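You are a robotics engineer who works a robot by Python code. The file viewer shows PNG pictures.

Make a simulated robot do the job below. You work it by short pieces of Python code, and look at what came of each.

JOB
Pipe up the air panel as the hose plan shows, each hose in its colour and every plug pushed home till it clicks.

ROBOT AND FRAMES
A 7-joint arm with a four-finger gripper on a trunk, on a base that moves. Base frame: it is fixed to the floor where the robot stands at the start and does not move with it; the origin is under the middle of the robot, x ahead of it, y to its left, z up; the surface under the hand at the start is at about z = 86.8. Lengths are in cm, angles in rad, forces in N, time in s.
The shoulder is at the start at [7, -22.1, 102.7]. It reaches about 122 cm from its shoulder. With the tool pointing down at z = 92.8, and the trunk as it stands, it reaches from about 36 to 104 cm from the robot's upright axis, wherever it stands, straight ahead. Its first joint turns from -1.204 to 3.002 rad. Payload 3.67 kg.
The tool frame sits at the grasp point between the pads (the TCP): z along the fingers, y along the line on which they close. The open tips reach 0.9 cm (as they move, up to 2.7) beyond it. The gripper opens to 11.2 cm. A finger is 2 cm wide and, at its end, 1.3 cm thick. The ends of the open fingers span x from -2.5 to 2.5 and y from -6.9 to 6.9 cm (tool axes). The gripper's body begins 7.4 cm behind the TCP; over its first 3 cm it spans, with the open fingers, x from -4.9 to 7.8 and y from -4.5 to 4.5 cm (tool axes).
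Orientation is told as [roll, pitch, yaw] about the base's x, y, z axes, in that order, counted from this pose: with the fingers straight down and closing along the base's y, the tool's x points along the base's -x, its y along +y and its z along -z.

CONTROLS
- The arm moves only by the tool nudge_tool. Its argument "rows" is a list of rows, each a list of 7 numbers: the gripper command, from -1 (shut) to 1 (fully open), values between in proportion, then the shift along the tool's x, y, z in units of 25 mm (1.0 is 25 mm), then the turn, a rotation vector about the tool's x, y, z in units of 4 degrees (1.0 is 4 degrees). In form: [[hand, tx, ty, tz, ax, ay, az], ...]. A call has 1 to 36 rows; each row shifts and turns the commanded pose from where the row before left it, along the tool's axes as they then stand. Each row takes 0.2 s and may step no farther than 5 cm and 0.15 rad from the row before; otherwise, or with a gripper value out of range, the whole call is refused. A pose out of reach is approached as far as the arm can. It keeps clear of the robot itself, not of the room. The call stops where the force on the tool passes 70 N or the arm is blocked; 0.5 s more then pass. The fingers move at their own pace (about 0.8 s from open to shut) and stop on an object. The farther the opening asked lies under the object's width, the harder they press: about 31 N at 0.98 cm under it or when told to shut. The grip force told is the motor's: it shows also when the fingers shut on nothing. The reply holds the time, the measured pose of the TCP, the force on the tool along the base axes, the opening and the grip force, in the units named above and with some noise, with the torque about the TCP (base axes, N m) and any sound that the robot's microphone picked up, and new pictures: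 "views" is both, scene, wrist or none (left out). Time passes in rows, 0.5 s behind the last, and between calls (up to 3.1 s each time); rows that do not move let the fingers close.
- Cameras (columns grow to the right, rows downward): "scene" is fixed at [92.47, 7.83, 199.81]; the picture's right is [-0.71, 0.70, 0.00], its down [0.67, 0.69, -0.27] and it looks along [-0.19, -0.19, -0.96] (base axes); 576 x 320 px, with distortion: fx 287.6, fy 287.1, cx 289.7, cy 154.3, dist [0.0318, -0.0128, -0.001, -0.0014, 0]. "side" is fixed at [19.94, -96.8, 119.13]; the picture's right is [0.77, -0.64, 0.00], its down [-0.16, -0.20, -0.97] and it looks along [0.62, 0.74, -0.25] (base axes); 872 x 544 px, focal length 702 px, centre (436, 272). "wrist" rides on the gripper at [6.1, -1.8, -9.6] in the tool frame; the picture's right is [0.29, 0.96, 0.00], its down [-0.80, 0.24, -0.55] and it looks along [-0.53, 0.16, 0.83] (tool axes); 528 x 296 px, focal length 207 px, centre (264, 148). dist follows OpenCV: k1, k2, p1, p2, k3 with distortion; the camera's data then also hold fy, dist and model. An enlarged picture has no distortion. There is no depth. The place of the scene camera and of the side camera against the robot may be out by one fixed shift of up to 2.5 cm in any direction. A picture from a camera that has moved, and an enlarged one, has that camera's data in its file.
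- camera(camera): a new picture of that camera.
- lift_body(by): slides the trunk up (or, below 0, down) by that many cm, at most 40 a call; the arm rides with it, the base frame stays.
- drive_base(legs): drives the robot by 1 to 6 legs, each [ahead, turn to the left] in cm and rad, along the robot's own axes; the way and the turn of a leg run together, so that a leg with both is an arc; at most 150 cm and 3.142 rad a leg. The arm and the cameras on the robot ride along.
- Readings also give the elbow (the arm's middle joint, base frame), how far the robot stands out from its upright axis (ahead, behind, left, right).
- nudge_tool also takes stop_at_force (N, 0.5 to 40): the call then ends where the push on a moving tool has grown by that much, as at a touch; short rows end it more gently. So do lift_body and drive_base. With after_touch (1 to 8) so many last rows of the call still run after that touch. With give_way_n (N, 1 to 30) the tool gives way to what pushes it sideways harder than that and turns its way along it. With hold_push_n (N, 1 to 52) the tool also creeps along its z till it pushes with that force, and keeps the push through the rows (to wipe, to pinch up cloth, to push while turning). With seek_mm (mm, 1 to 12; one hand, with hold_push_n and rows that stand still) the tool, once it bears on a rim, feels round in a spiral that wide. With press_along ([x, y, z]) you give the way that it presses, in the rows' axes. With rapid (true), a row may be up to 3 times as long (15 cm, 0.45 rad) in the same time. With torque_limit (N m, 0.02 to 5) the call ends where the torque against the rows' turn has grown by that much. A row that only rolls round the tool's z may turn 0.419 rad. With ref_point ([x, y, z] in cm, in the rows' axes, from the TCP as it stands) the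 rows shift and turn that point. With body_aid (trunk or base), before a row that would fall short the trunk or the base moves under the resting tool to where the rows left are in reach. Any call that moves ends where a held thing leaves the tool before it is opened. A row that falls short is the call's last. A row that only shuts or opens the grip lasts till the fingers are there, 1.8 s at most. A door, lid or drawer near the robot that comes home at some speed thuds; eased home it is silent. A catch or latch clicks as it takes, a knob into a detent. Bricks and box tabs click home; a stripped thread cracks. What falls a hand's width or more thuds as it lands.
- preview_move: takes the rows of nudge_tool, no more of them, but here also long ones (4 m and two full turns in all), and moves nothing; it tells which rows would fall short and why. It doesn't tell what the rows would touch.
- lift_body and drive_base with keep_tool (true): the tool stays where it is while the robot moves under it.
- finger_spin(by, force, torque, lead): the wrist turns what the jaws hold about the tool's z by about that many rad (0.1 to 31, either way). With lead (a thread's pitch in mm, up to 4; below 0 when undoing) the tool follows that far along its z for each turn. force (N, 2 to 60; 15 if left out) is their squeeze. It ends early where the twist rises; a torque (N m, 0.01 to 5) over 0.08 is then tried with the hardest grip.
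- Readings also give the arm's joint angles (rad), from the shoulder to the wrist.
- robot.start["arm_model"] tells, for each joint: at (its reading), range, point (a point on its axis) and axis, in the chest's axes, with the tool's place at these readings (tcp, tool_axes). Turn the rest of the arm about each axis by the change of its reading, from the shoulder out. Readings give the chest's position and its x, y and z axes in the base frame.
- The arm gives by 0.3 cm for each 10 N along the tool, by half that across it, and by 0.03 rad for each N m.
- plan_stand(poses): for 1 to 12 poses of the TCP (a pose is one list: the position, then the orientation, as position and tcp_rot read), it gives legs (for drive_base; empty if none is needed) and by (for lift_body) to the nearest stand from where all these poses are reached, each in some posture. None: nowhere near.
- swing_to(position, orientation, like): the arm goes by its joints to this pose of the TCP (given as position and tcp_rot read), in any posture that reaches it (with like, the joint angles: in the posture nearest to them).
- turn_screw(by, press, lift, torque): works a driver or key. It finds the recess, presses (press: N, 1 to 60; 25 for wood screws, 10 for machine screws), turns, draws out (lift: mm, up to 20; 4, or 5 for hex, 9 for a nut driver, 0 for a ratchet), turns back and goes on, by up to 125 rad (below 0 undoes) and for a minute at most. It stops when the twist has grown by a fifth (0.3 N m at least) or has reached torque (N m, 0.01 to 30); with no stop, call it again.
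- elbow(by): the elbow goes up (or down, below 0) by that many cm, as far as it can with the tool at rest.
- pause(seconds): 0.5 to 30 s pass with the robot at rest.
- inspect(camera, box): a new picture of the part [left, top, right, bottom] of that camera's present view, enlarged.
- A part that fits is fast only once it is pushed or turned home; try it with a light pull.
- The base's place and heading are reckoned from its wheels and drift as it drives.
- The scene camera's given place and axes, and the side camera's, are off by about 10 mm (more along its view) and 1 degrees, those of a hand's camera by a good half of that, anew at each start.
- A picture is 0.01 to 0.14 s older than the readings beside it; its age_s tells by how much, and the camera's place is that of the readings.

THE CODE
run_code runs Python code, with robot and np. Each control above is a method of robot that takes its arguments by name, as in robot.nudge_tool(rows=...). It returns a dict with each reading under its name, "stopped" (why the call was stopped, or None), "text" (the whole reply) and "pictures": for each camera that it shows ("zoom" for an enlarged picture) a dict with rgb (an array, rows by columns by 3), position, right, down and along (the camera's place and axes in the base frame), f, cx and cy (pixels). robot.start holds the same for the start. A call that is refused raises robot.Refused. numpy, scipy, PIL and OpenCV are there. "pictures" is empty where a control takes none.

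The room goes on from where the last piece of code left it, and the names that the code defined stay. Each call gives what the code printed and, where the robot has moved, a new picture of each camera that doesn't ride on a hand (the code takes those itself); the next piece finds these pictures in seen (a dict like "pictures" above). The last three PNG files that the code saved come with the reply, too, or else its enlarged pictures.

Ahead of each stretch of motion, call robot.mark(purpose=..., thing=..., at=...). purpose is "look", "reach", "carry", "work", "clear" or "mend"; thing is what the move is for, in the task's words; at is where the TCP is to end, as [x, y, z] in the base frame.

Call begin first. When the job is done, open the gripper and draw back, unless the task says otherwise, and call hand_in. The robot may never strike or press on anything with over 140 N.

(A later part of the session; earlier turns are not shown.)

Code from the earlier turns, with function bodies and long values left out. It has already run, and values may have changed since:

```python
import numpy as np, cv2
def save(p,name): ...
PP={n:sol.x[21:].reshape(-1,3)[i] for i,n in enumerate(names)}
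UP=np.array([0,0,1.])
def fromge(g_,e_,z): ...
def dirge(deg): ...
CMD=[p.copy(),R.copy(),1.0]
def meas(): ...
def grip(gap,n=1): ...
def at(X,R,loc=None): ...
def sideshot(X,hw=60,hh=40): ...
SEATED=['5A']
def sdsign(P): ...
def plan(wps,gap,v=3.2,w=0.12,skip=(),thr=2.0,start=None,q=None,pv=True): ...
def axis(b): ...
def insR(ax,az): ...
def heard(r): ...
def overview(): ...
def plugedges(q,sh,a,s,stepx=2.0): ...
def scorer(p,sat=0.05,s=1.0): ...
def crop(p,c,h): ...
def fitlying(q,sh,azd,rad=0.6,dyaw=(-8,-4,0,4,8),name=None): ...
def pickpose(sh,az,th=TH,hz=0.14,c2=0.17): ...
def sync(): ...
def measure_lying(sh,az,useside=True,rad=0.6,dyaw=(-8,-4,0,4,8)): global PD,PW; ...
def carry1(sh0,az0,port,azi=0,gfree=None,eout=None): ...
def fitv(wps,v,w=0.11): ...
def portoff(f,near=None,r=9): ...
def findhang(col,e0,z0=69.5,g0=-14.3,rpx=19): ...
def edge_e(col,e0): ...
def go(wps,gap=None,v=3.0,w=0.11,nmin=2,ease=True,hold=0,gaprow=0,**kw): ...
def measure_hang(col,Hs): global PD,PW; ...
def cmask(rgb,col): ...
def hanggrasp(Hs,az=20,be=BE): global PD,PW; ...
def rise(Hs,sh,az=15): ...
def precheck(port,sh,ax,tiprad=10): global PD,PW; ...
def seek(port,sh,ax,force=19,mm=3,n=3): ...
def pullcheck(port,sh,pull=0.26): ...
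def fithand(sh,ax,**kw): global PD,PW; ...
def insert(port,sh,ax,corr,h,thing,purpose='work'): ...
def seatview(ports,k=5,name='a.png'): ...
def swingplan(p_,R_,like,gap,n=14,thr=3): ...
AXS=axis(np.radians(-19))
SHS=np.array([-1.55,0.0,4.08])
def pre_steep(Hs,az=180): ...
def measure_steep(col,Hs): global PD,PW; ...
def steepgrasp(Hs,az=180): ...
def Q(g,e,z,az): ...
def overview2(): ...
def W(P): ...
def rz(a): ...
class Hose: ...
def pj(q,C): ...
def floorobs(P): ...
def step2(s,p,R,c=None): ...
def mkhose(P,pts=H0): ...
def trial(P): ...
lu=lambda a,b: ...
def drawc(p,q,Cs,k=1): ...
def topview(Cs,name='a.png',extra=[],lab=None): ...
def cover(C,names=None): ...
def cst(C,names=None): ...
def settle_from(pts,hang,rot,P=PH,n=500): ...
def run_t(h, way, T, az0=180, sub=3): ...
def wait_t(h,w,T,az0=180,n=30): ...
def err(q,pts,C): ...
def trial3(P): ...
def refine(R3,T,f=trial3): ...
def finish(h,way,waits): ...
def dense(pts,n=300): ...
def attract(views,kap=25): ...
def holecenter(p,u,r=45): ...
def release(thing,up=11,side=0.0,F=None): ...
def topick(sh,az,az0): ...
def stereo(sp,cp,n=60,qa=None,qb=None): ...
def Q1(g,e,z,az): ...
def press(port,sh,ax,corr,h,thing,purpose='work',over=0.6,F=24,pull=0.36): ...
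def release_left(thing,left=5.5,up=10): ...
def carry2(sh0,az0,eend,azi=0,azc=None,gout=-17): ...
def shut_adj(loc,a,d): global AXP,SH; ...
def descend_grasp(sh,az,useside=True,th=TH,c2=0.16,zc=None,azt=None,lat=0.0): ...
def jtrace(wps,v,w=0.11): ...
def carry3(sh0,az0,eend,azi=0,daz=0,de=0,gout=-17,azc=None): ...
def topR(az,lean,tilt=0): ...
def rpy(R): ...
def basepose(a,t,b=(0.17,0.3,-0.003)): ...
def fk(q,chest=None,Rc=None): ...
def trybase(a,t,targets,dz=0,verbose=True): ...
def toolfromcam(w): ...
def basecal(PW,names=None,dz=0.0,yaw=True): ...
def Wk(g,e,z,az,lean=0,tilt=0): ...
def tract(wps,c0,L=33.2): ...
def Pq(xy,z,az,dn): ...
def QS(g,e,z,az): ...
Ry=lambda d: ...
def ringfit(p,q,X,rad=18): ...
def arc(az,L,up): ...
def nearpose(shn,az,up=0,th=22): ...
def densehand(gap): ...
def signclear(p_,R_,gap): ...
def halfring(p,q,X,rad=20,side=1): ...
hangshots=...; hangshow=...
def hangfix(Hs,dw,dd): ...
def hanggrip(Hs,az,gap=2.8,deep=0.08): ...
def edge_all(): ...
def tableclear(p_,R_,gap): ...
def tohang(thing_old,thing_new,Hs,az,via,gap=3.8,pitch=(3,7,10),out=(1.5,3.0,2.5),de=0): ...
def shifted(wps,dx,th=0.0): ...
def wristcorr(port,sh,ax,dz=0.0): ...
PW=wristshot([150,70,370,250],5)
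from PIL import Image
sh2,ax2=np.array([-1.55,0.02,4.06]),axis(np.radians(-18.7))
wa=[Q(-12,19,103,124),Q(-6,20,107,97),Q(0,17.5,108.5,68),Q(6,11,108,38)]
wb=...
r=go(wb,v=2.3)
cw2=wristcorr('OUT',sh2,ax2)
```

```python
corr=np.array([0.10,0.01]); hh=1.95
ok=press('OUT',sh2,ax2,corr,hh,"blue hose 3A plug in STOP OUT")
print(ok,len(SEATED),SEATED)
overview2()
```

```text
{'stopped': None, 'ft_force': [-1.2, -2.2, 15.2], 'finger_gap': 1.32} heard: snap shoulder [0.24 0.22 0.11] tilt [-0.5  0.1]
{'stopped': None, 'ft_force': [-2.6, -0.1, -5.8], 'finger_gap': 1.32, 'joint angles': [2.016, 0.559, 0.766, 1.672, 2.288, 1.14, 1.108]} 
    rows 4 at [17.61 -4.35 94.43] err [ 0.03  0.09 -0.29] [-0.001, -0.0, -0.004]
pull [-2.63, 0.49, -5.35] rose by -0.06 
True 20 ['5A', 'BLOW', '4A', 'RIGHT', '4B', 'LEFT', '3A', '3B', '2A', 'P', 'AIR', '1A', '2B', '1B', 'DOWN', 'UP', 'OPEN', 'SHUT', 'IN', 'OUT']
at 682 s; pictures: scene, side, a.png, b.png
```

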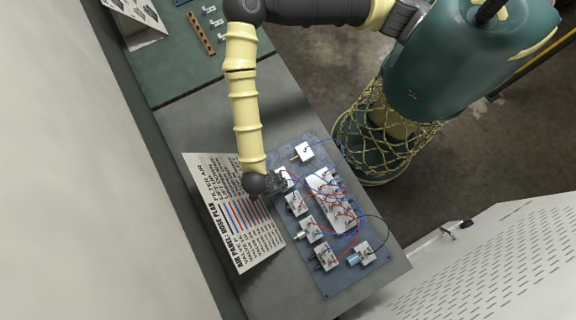

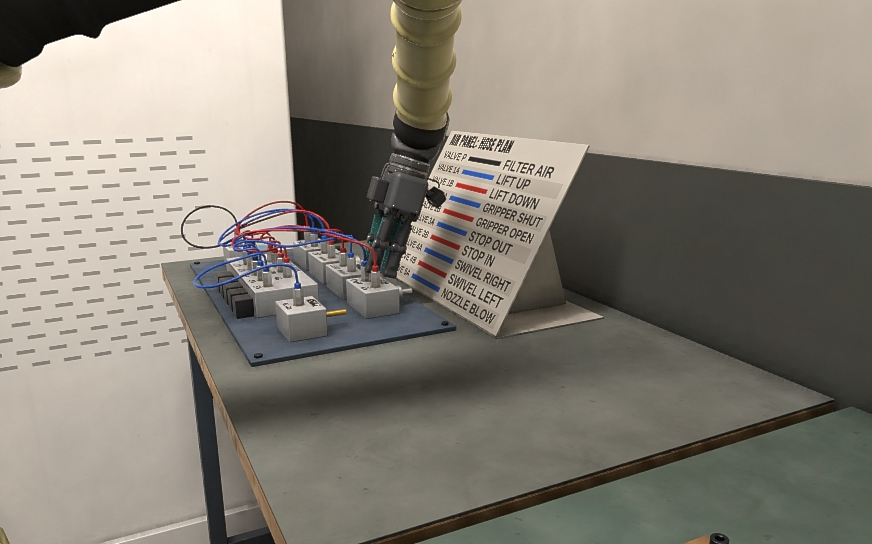

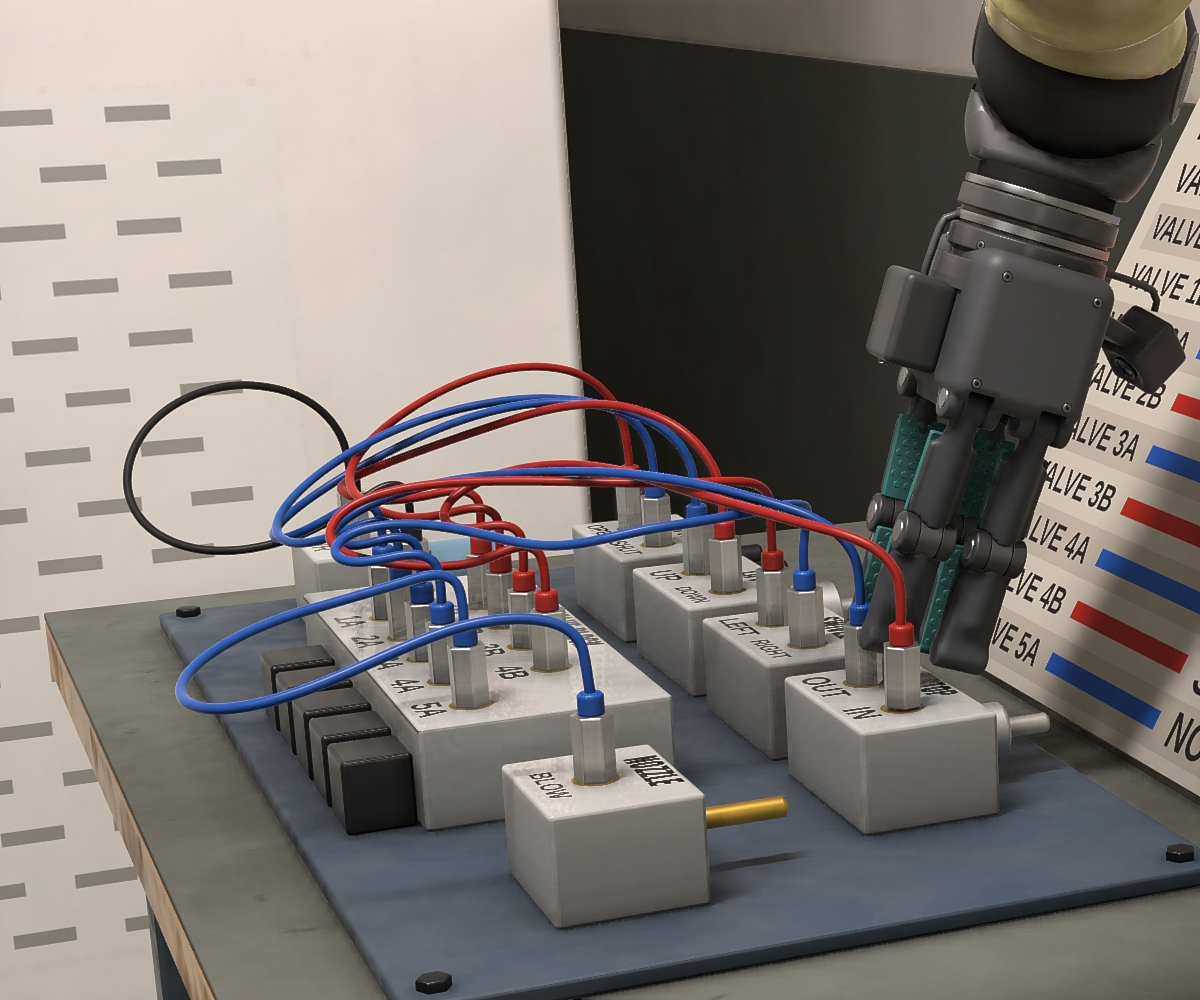

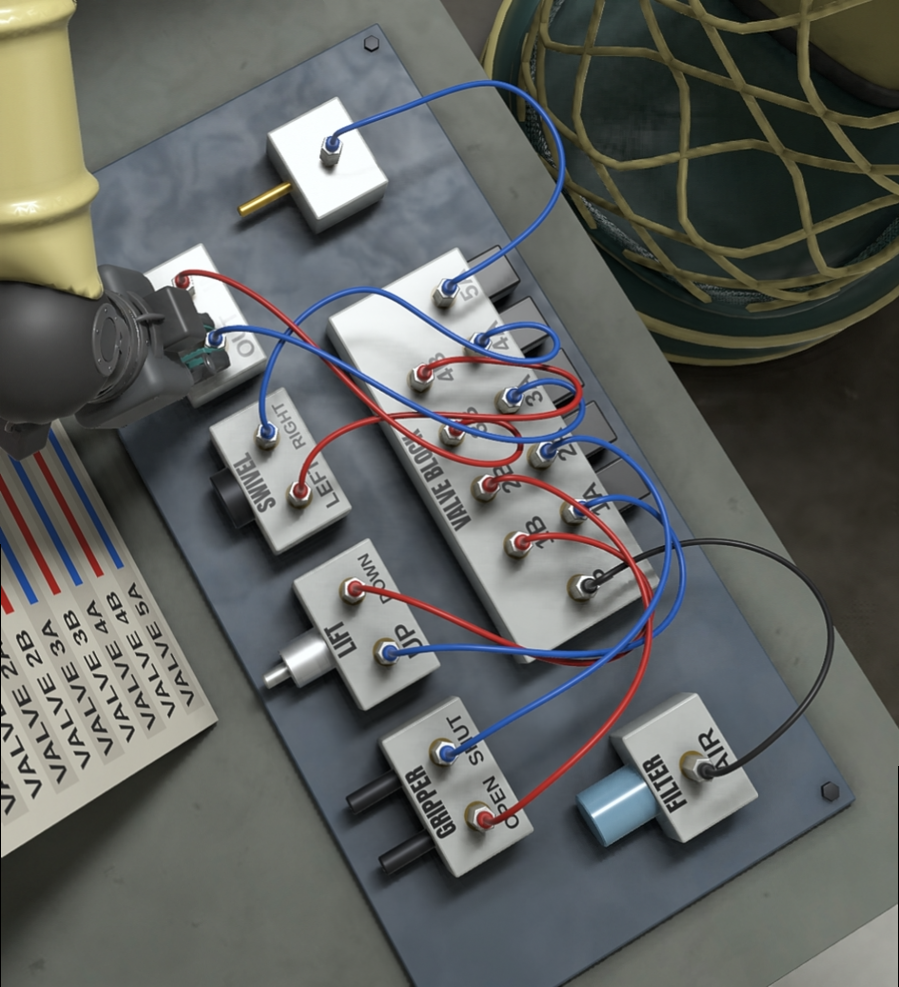

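```python
t,Rm=meas(); h=Rm[:,0].copy(); h[2]=0; h/=np.linalg.norm(h); Rc=CMD[1].copy()
w0=[(t+z_*UP+o_*h,Rc@Ry(p_)) for z_,o_,p_ in zip((2.2,7,12.5),(1.5,2.8,2.3),(3,7,10))]
w1=[(fromge(15,-9,113),Rc@Ry(13)),(fromge(6,-20,118),Rc@Ry(16))]
pe,q1=plan(w0,2.2,v=2.1,thr=3,skip=['OUT'])
pe,q2=plan(w1,11.2,v=3.0,thr=5,start=w0[-1],q=q1,pv=False)
qs,me=jtrace(w0+w1,3.0,0.12); print(me,np.abs(np.diff(qs,axis=0)).max())
assert me<0.2 and np.abs(np.diff(qs,axis=0)).max()<0.3
robot.mark(purpose='clear',thing='blue hose 3A plug in STOP OUT',at=w1[-1][0].tolist())
grip(2.2); sync()
r=go(w0,v=2.1,ease=False)
assert not r['stopped'] and 'pop' not in heard(r) and np.linalg.norm(r['ft_force'])<2.5
r=go(w1,gap=11.2,v=3.0); print(heard(r))
overview2()
```

```text
9 rows; end q [2.21 0.57 0.77 1.71 2.24 1.2  1.17] margin 0.58 j 5 err 0.0 step 0.03 min|q6| 1.15 elb [ 58. -44. 147.]
   near: {('finger', 'act'): (1.45, 0), ('finger', 'plugIN'): (1.22, 0)}
    every row is in reach
11 rows; end q [2.65 0.9  0.66 2.16 2.14 1.32 1.3 ] margin 0.32 j 1 err 0.0 step 0.05 min|q6| 1.2 elb [ 40. -59. 151.]
   near: {}
0.0002630610086842267 0.06516189347754442
{'stopped': None, 'time_s': 683.0, 'ft_force': [0.4, 0.4, 0.1], 'wrist_torque': [0.0, -0.01, -0.01], 'finger_gap': 2.21, 'gripper_force': 0.0, 'joint angles': [2.016, 0.559, 0.766, 1.676, 2.285, 1.133, 1.112], 'elbow': [62.16, -42.59, 139.84]}
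    mean force: [0.29, -0.48, -1.04] | joints allow a turn about the tool's z of: [2.269, -4.363]
{'stopped': None, 'ft_force': [0.4, -0.2, -0.6], 'finger_gap': 2.21, 'joint angles': [2.203, 0.564, 0.778, 1.695, 2.25, 1.206, 1.155]} 
    rows 7 at [ 20.24  -4.48 107.12] err [ 0.34 -0.    0.19] [0.003, 0.009, 0.002]
{'stopped': None, 'ft_force': [-0.5, -1.1, -0.3], 'finger_gap': 11.15, 'joint angles': [2.642, 0.894, 0.661, 2.142, 2.15, 1.326, 1.286]} 
    rows 11 at [  6.36 -19.93 118.24] err [ 0.37 -0.02  0.24] [-0.003, 0.01, -0.004]
at 687 s; pictures: scene, side, a.png, b.png
```

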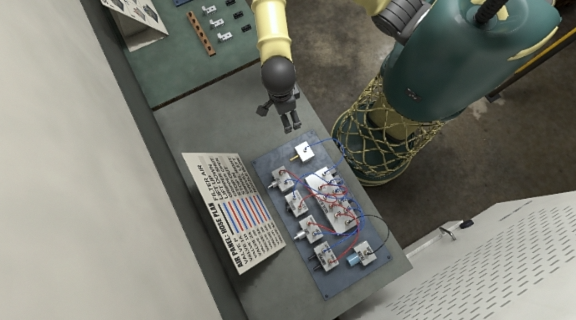

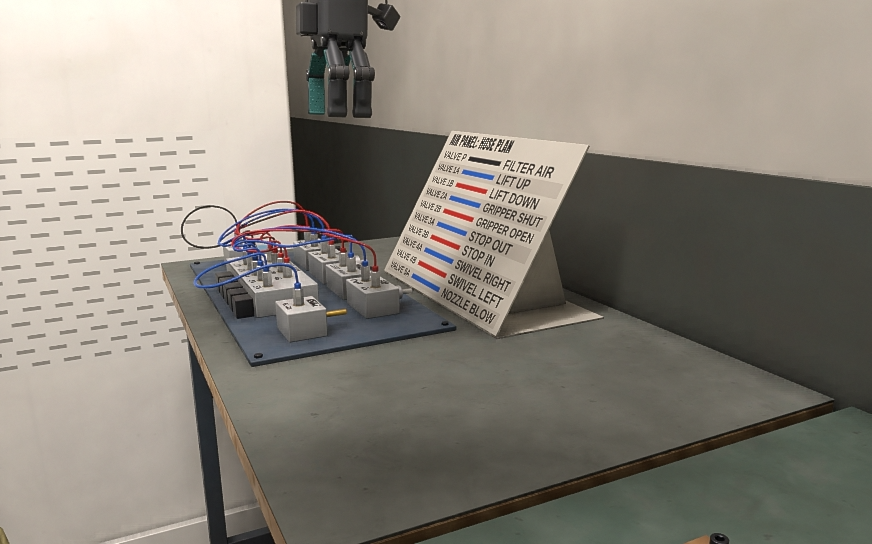

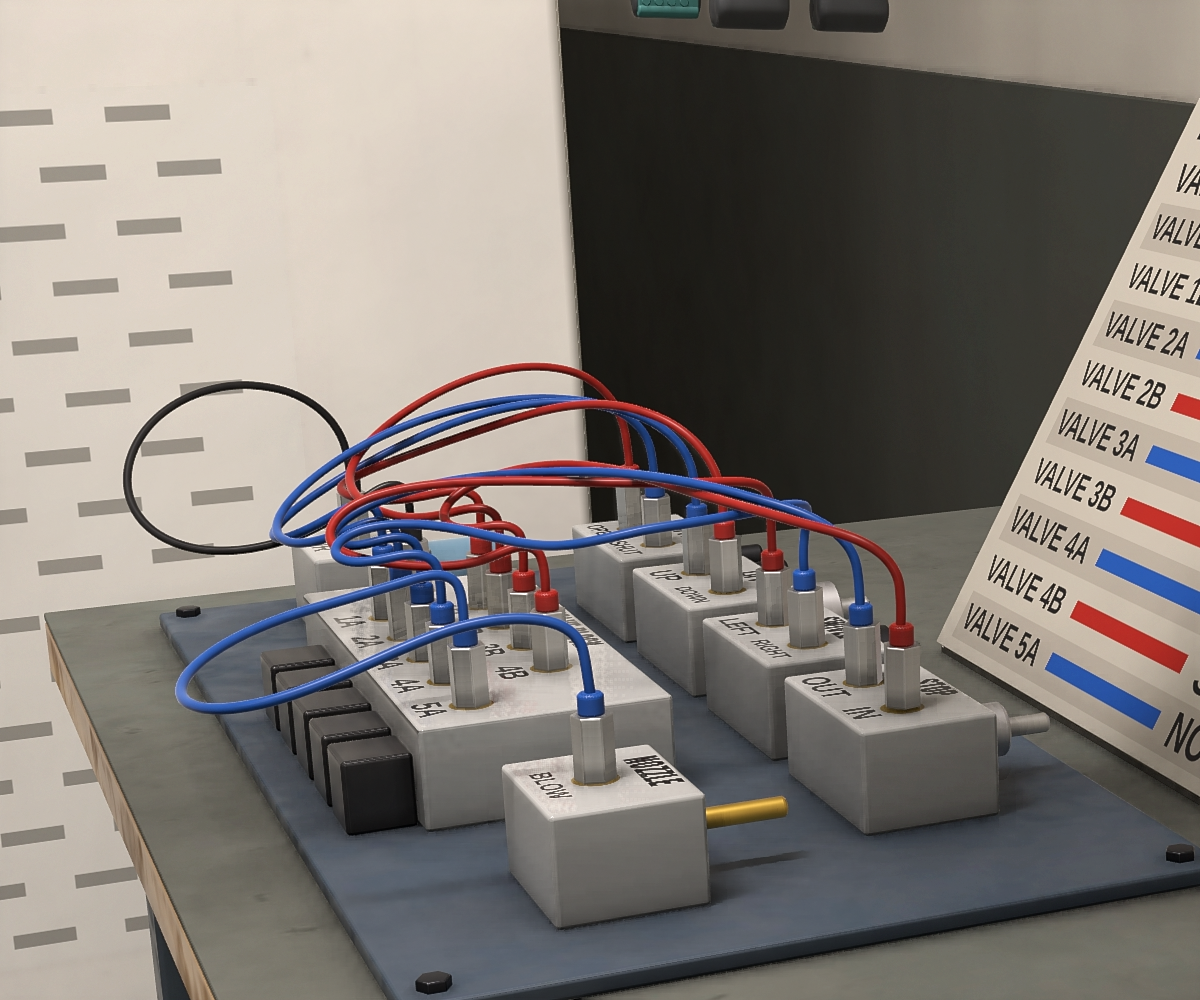

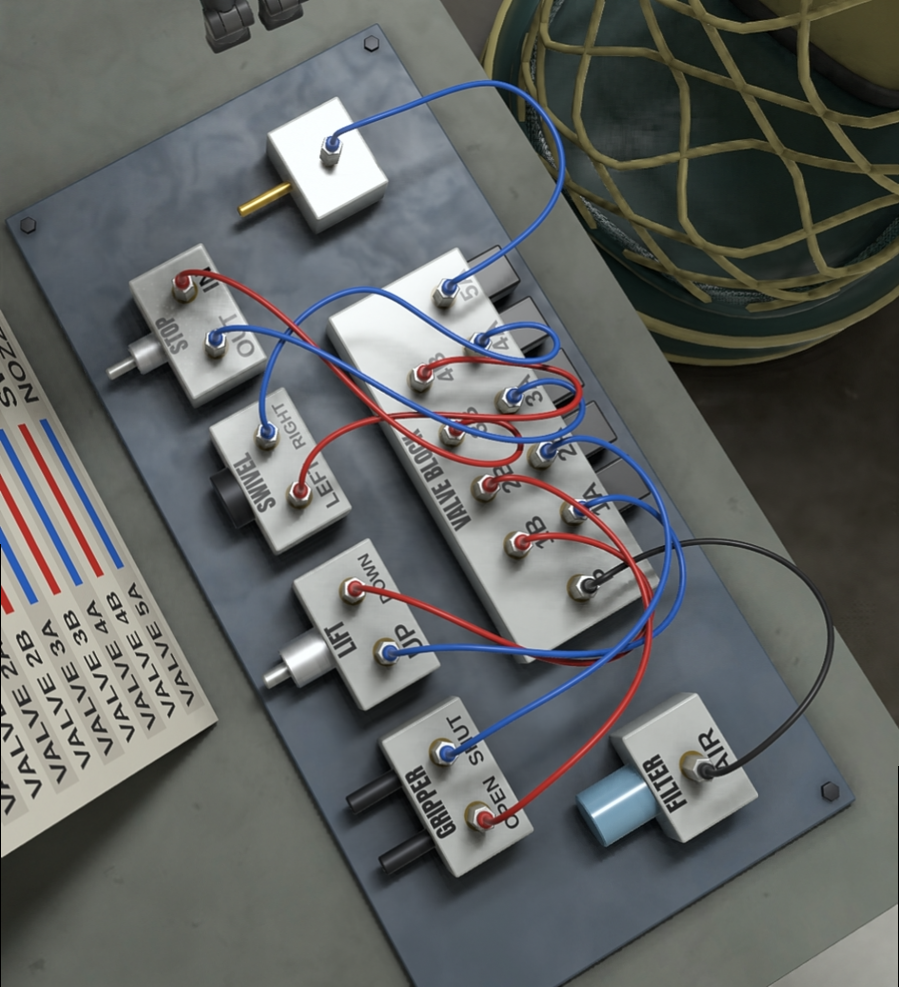

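```python
def zoom(cam,box,k=1):
    r=robot.inspect(camera=cam,box=box); return r['pictures']['zoom']['rgb']
a=zoom("side",[222,205,342,300]); b=zoom("side",[290,215,410,310])
A=np.hstack([np.array(Image.fromarray(x).resize((1010,800),Image.LANCZOS)) for x in (a,b)])
Image.fromarray(A).save('a.png')
c=zoom("scene",[300,165,380,260]); Image.fromarray(c).resize((1010,1200),Image.LANCZOS).save('b.png')
d=zoom("side",[380,120,600,345]); Image.fromarray(d).resize((880,900),Image.LANCZOS).save('c.png')
print(a.shape,c.shape,d.shape)
```

```text
(544, 872, 3) (320, 576, 3) (544, 872, 3)
at 687 s; pictures: b.png, c.png
```

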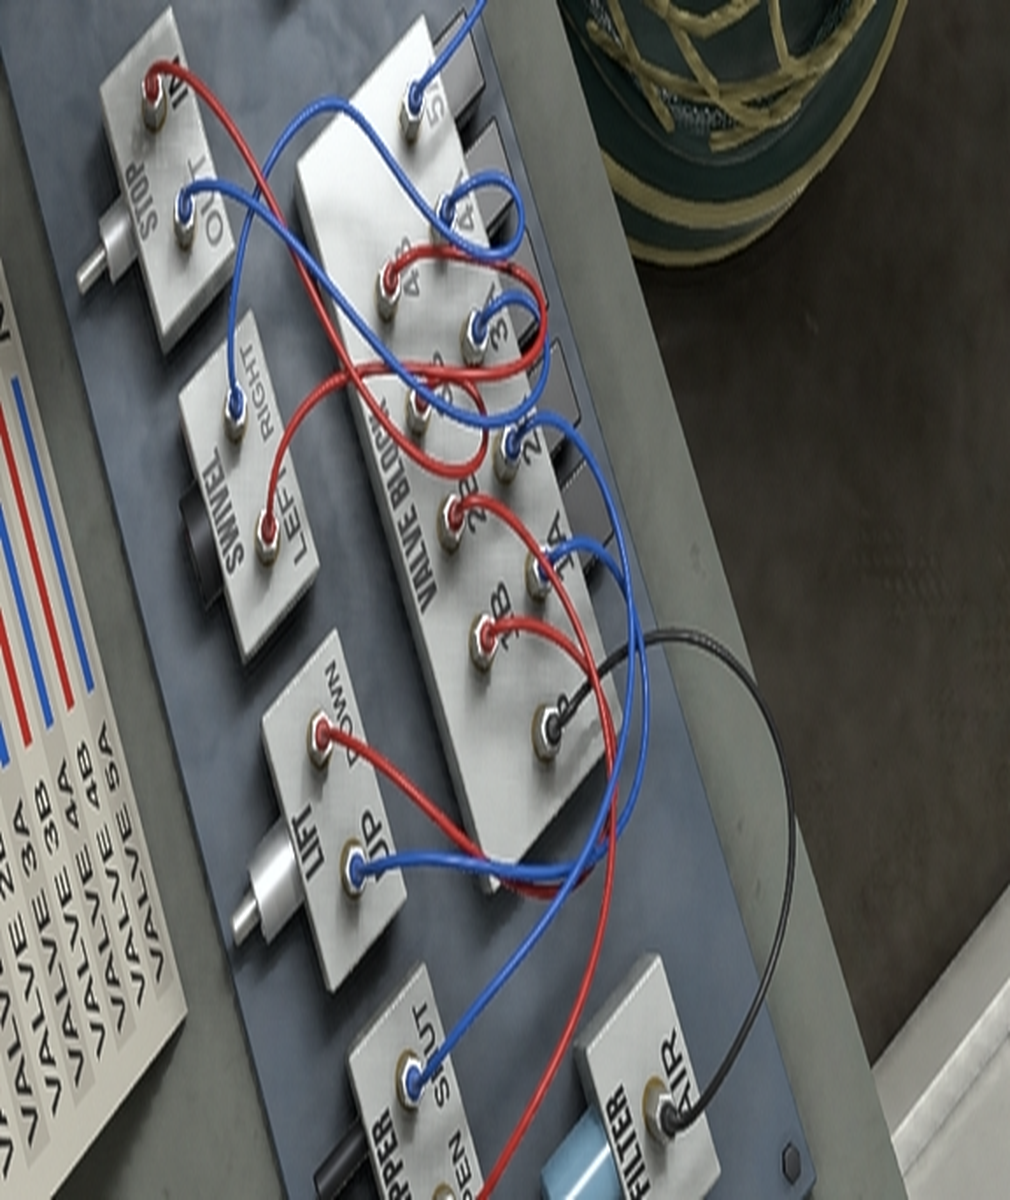

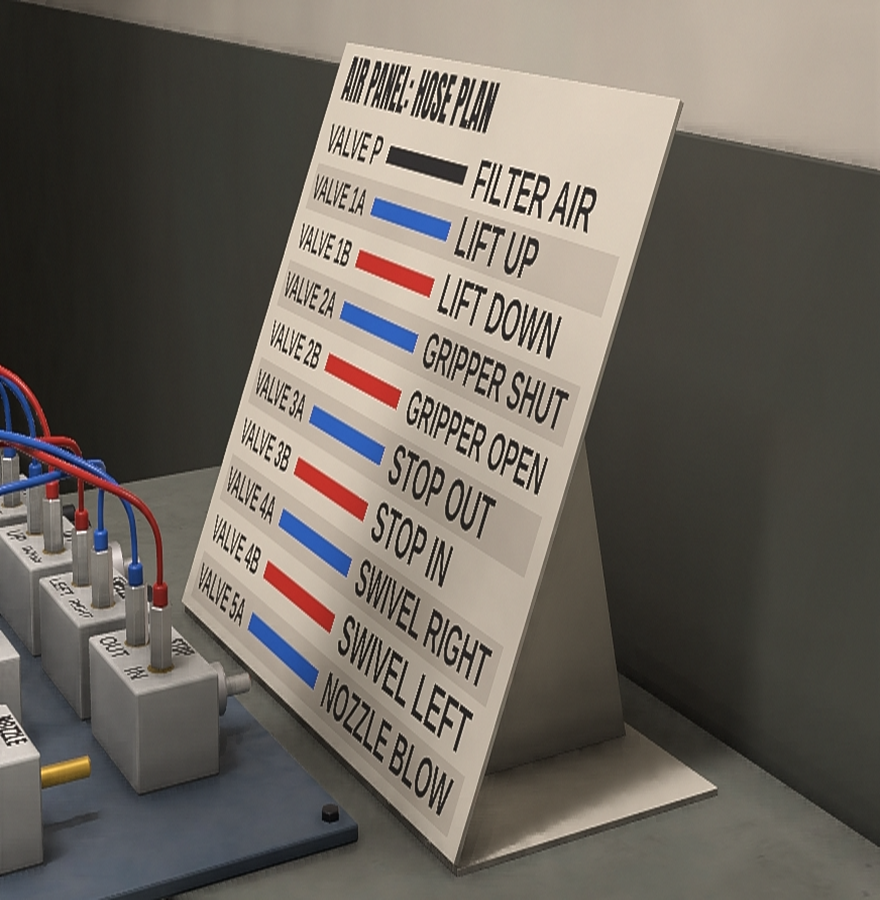

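```python
Image.fromarray(zoom("side",[222,228,312,292])).resize((1744,1088),Image.LANCZOS).save('a.png')
Image.fromarray(zoom("side",[290,222,390,292])).resize((1744,1088),Image.LANCZOS).save('b.png')
r=robot.camera(camera="wrist"); Image.fromarray(r['pictures']['wrist']['rgb']).resize((1320,740),Image.LANCZOS).save('c.png')
```

```text
at 687 s; pictures: a.png, b.png, c.png
```

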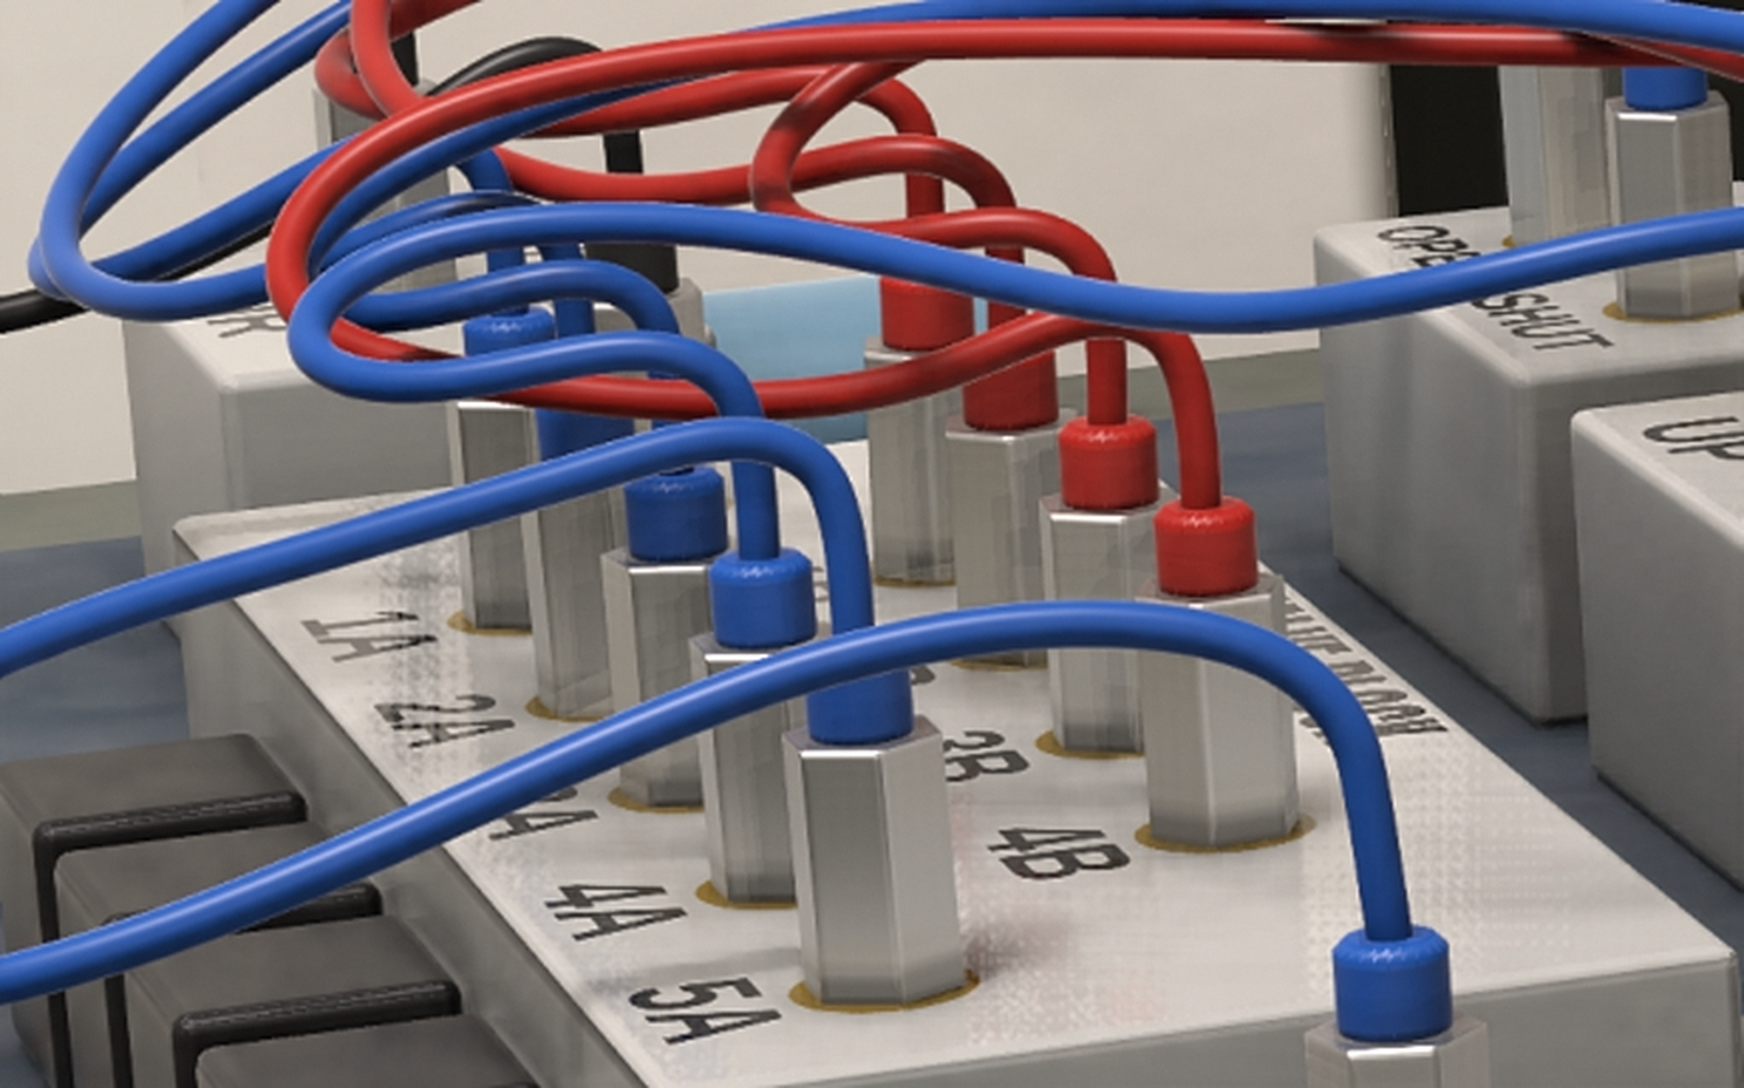

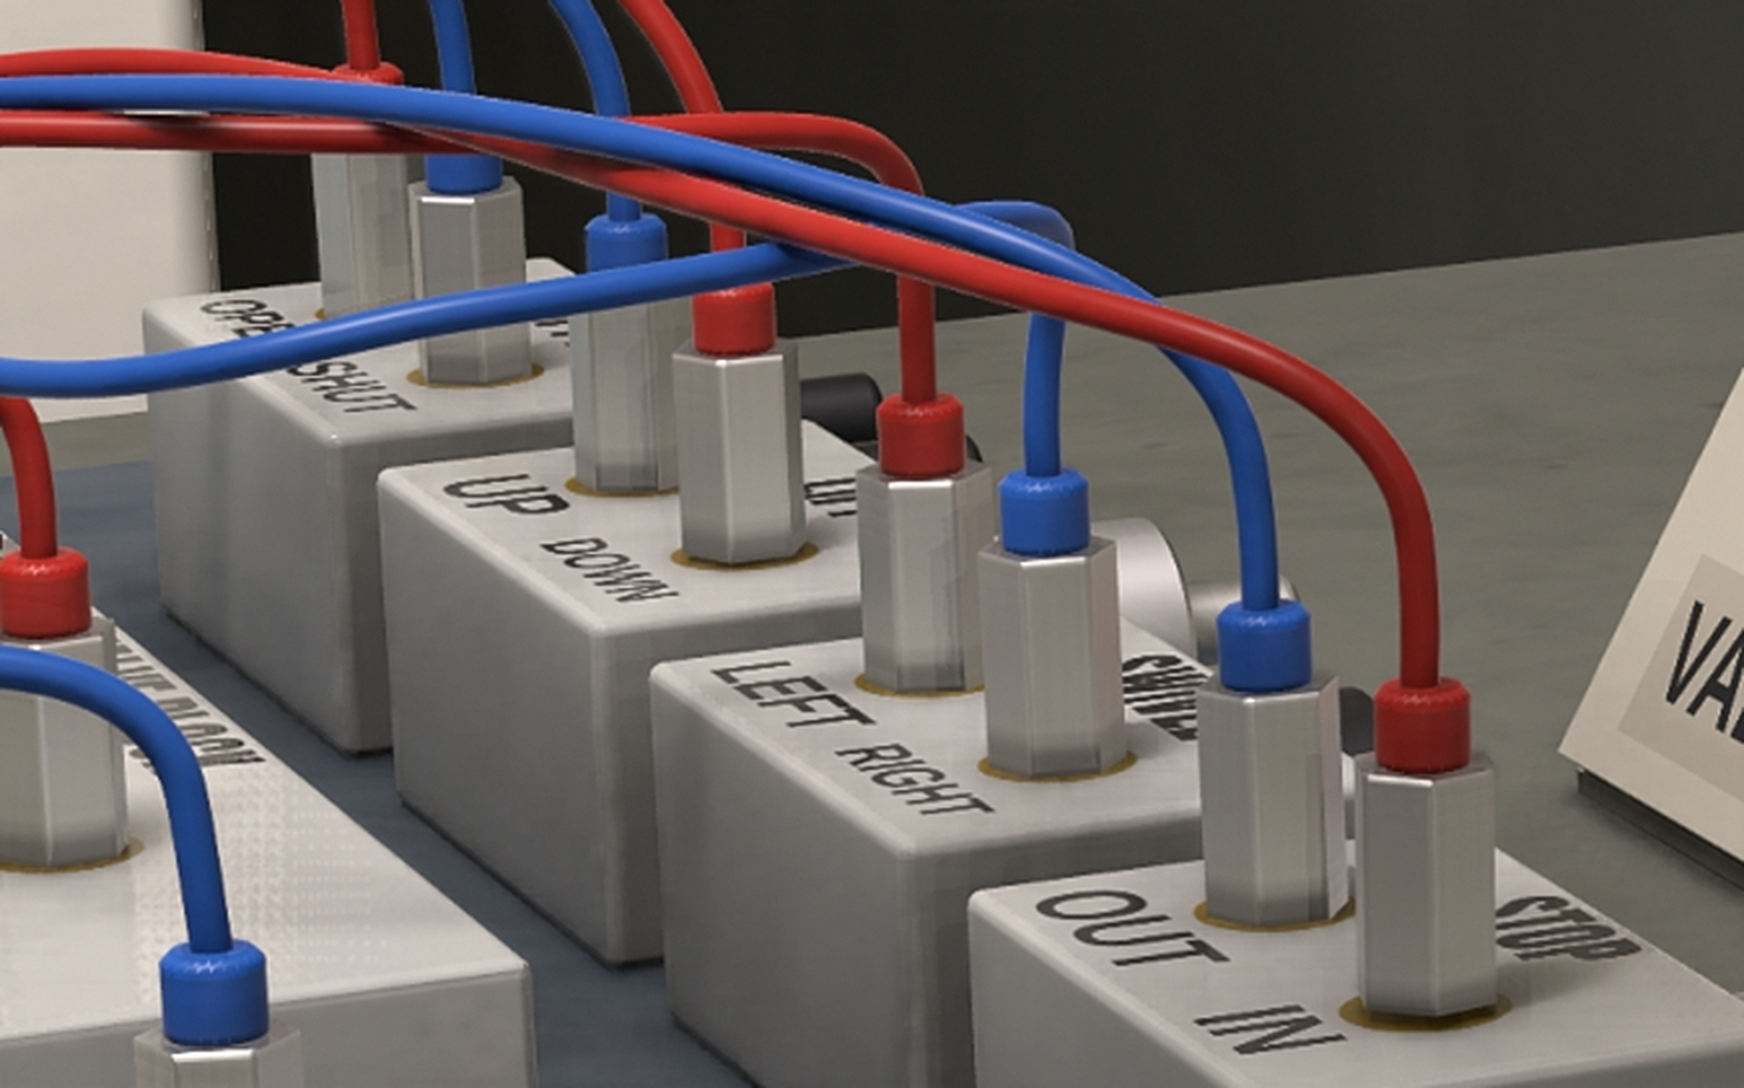

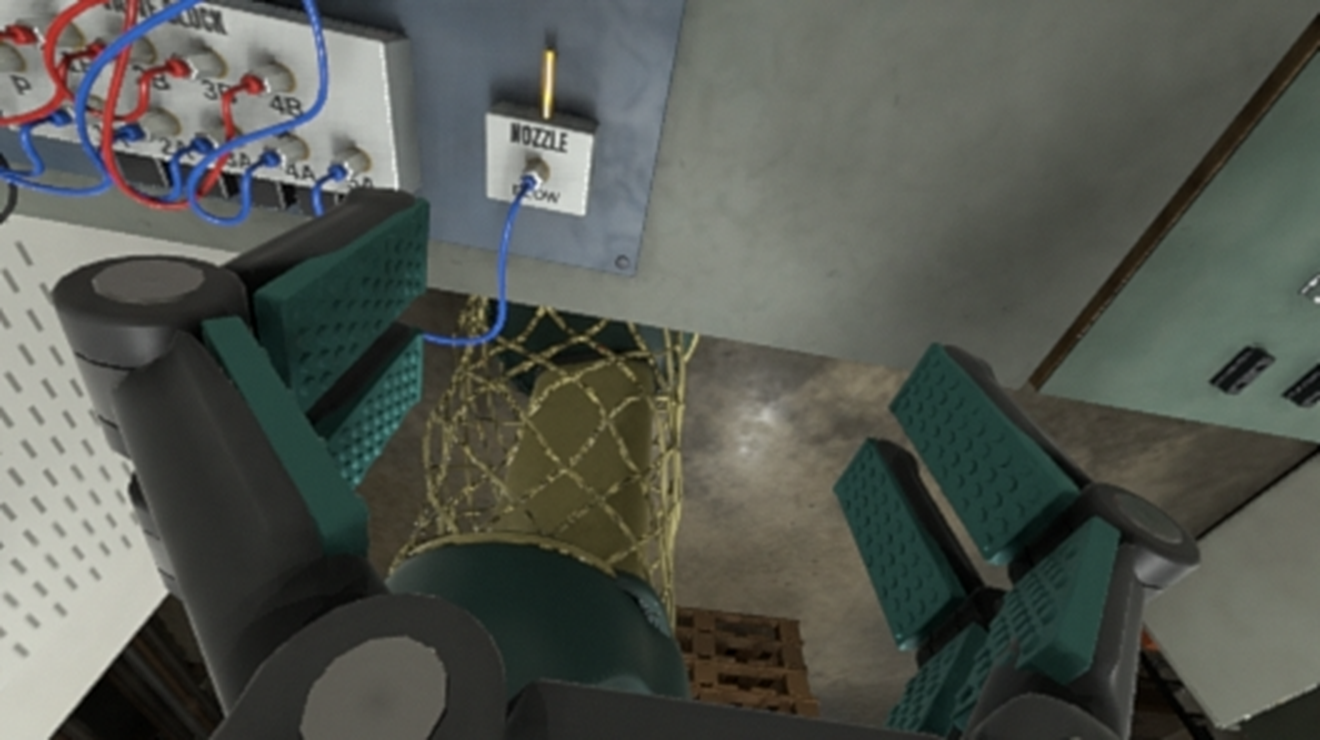

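```python
seatview(['IN','OUT','RIGHT','BLOW'],k=5,name='a.png')
x=zoom("side",[355,262,390,294]); Image.fromarray(x).resize((1744,1088),Image.LANCZOS).save('b.png')
```

```text
at 687 s; pictures: a.png, b.png
```

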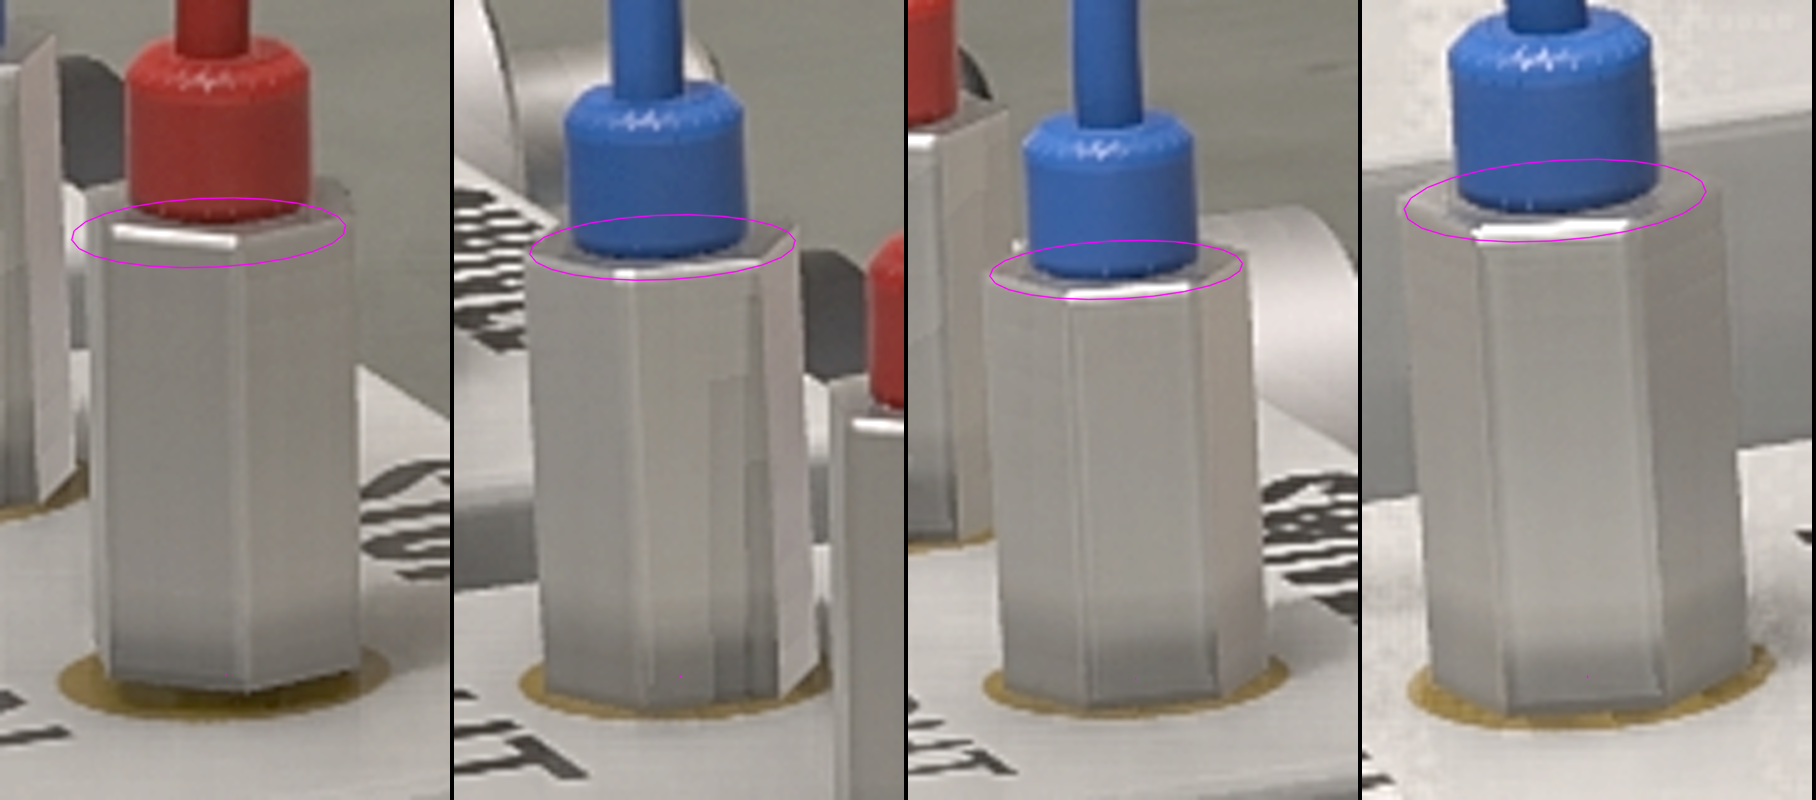

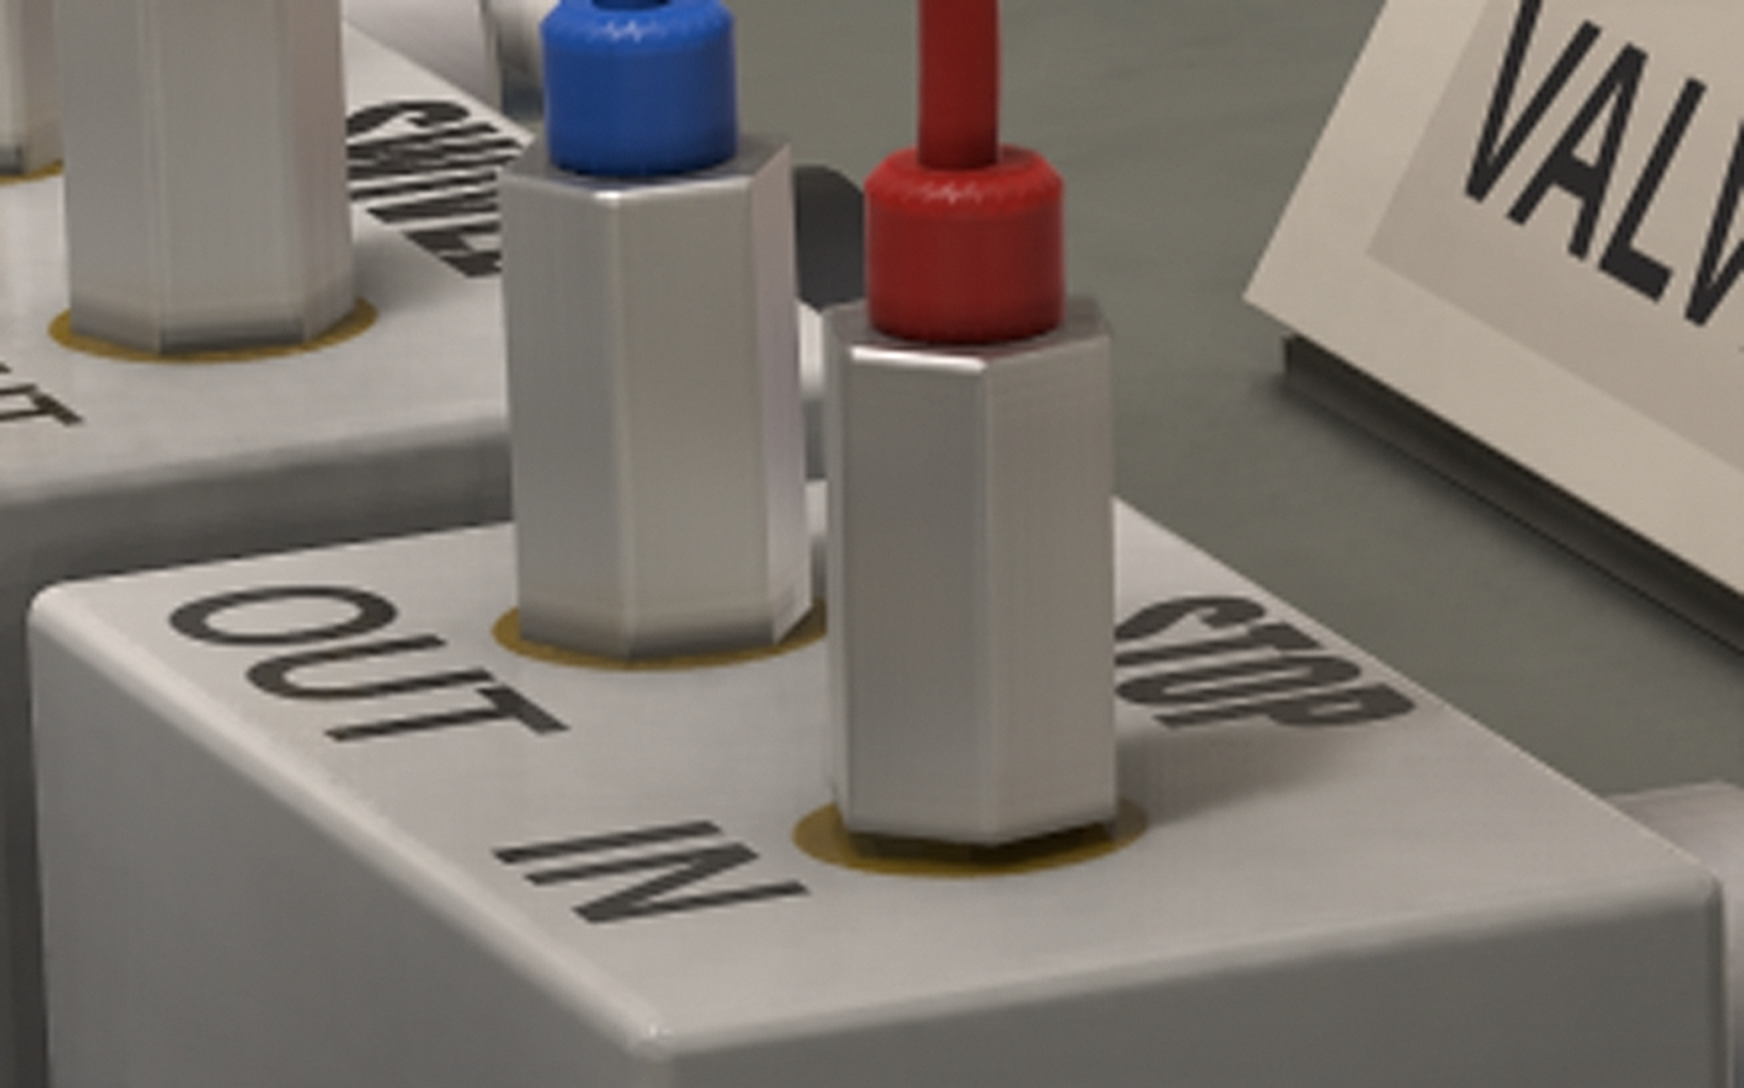

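```python
AZ=-45
S=PP['IN']+np.array([0.12,0.15,0.09])
Rg=insR(AXS,AZ); hd=dirge(AZ)
print(SHS,AXS)
wf=at(S-0.12*hd,Rg,SHS)
w=[at(S+4.5*hd+12*UP,insR(AXS,-35)@Ry(6),SHS),at(S+3.6*hd+5.5*UP,Rg,SHS),at(S+2.6*hd+1.6*UP,Rg,SHS)]
pe,q1=plan(w+[wf],2.8,v=2.8,thr=2.5,skip=['IN'])
qs,me=jtrace(w,2.8,0.12); assert me<0.2 and np.abs(np.diff(qs,axis=0)).max()<0.3
robot.mark(purpose='mend',thing='red hose 3B plug in STOP IN, standing 1 mm proud',at=wf[0].tolist())
r=go(w,gap=2.8,v=2.6)
hangshots(PP['IN']+[0,0,0.09]); hangshow(PP['IN']+[0,0,0.09]); save(PW,'b.png')
pd=sideshot(PP['IN']+[0,0,3],60,45); save(pd,'c.png')
```

```text
[-1.55  0.    4.08] [0.33 0.   0.95]
14 rows; end q [2.14 0.7  0.61 1.84 2.32 0.88 1.68] margin 0.34 j 1 err 0.0 step 0.08 min|q6| 0.88 elb [ 57. -50. 142.]
   near: {('finger', 'act'): (0.7, 13), ('finger', 'plugOUT'): (1.61, 13)}
    every row is in reach
{'stopped': None, 'ft_force': [-0.1, 0.2, -1.7], 'finger_gap': 2.84, 'joint angles': [2.15, 0.731, 0.623, 1.789, 2.335, 0.946, 1.627]} 
    rows 14 at [ 18.91 -12.23  96.27] err [ 0.31 -0.08  0.18] [0.001, 0.008, 0.004]
screw [-1.  1.] 0.79
at 691 s; pictures: scene, side, a.png, b.png, c.png
```

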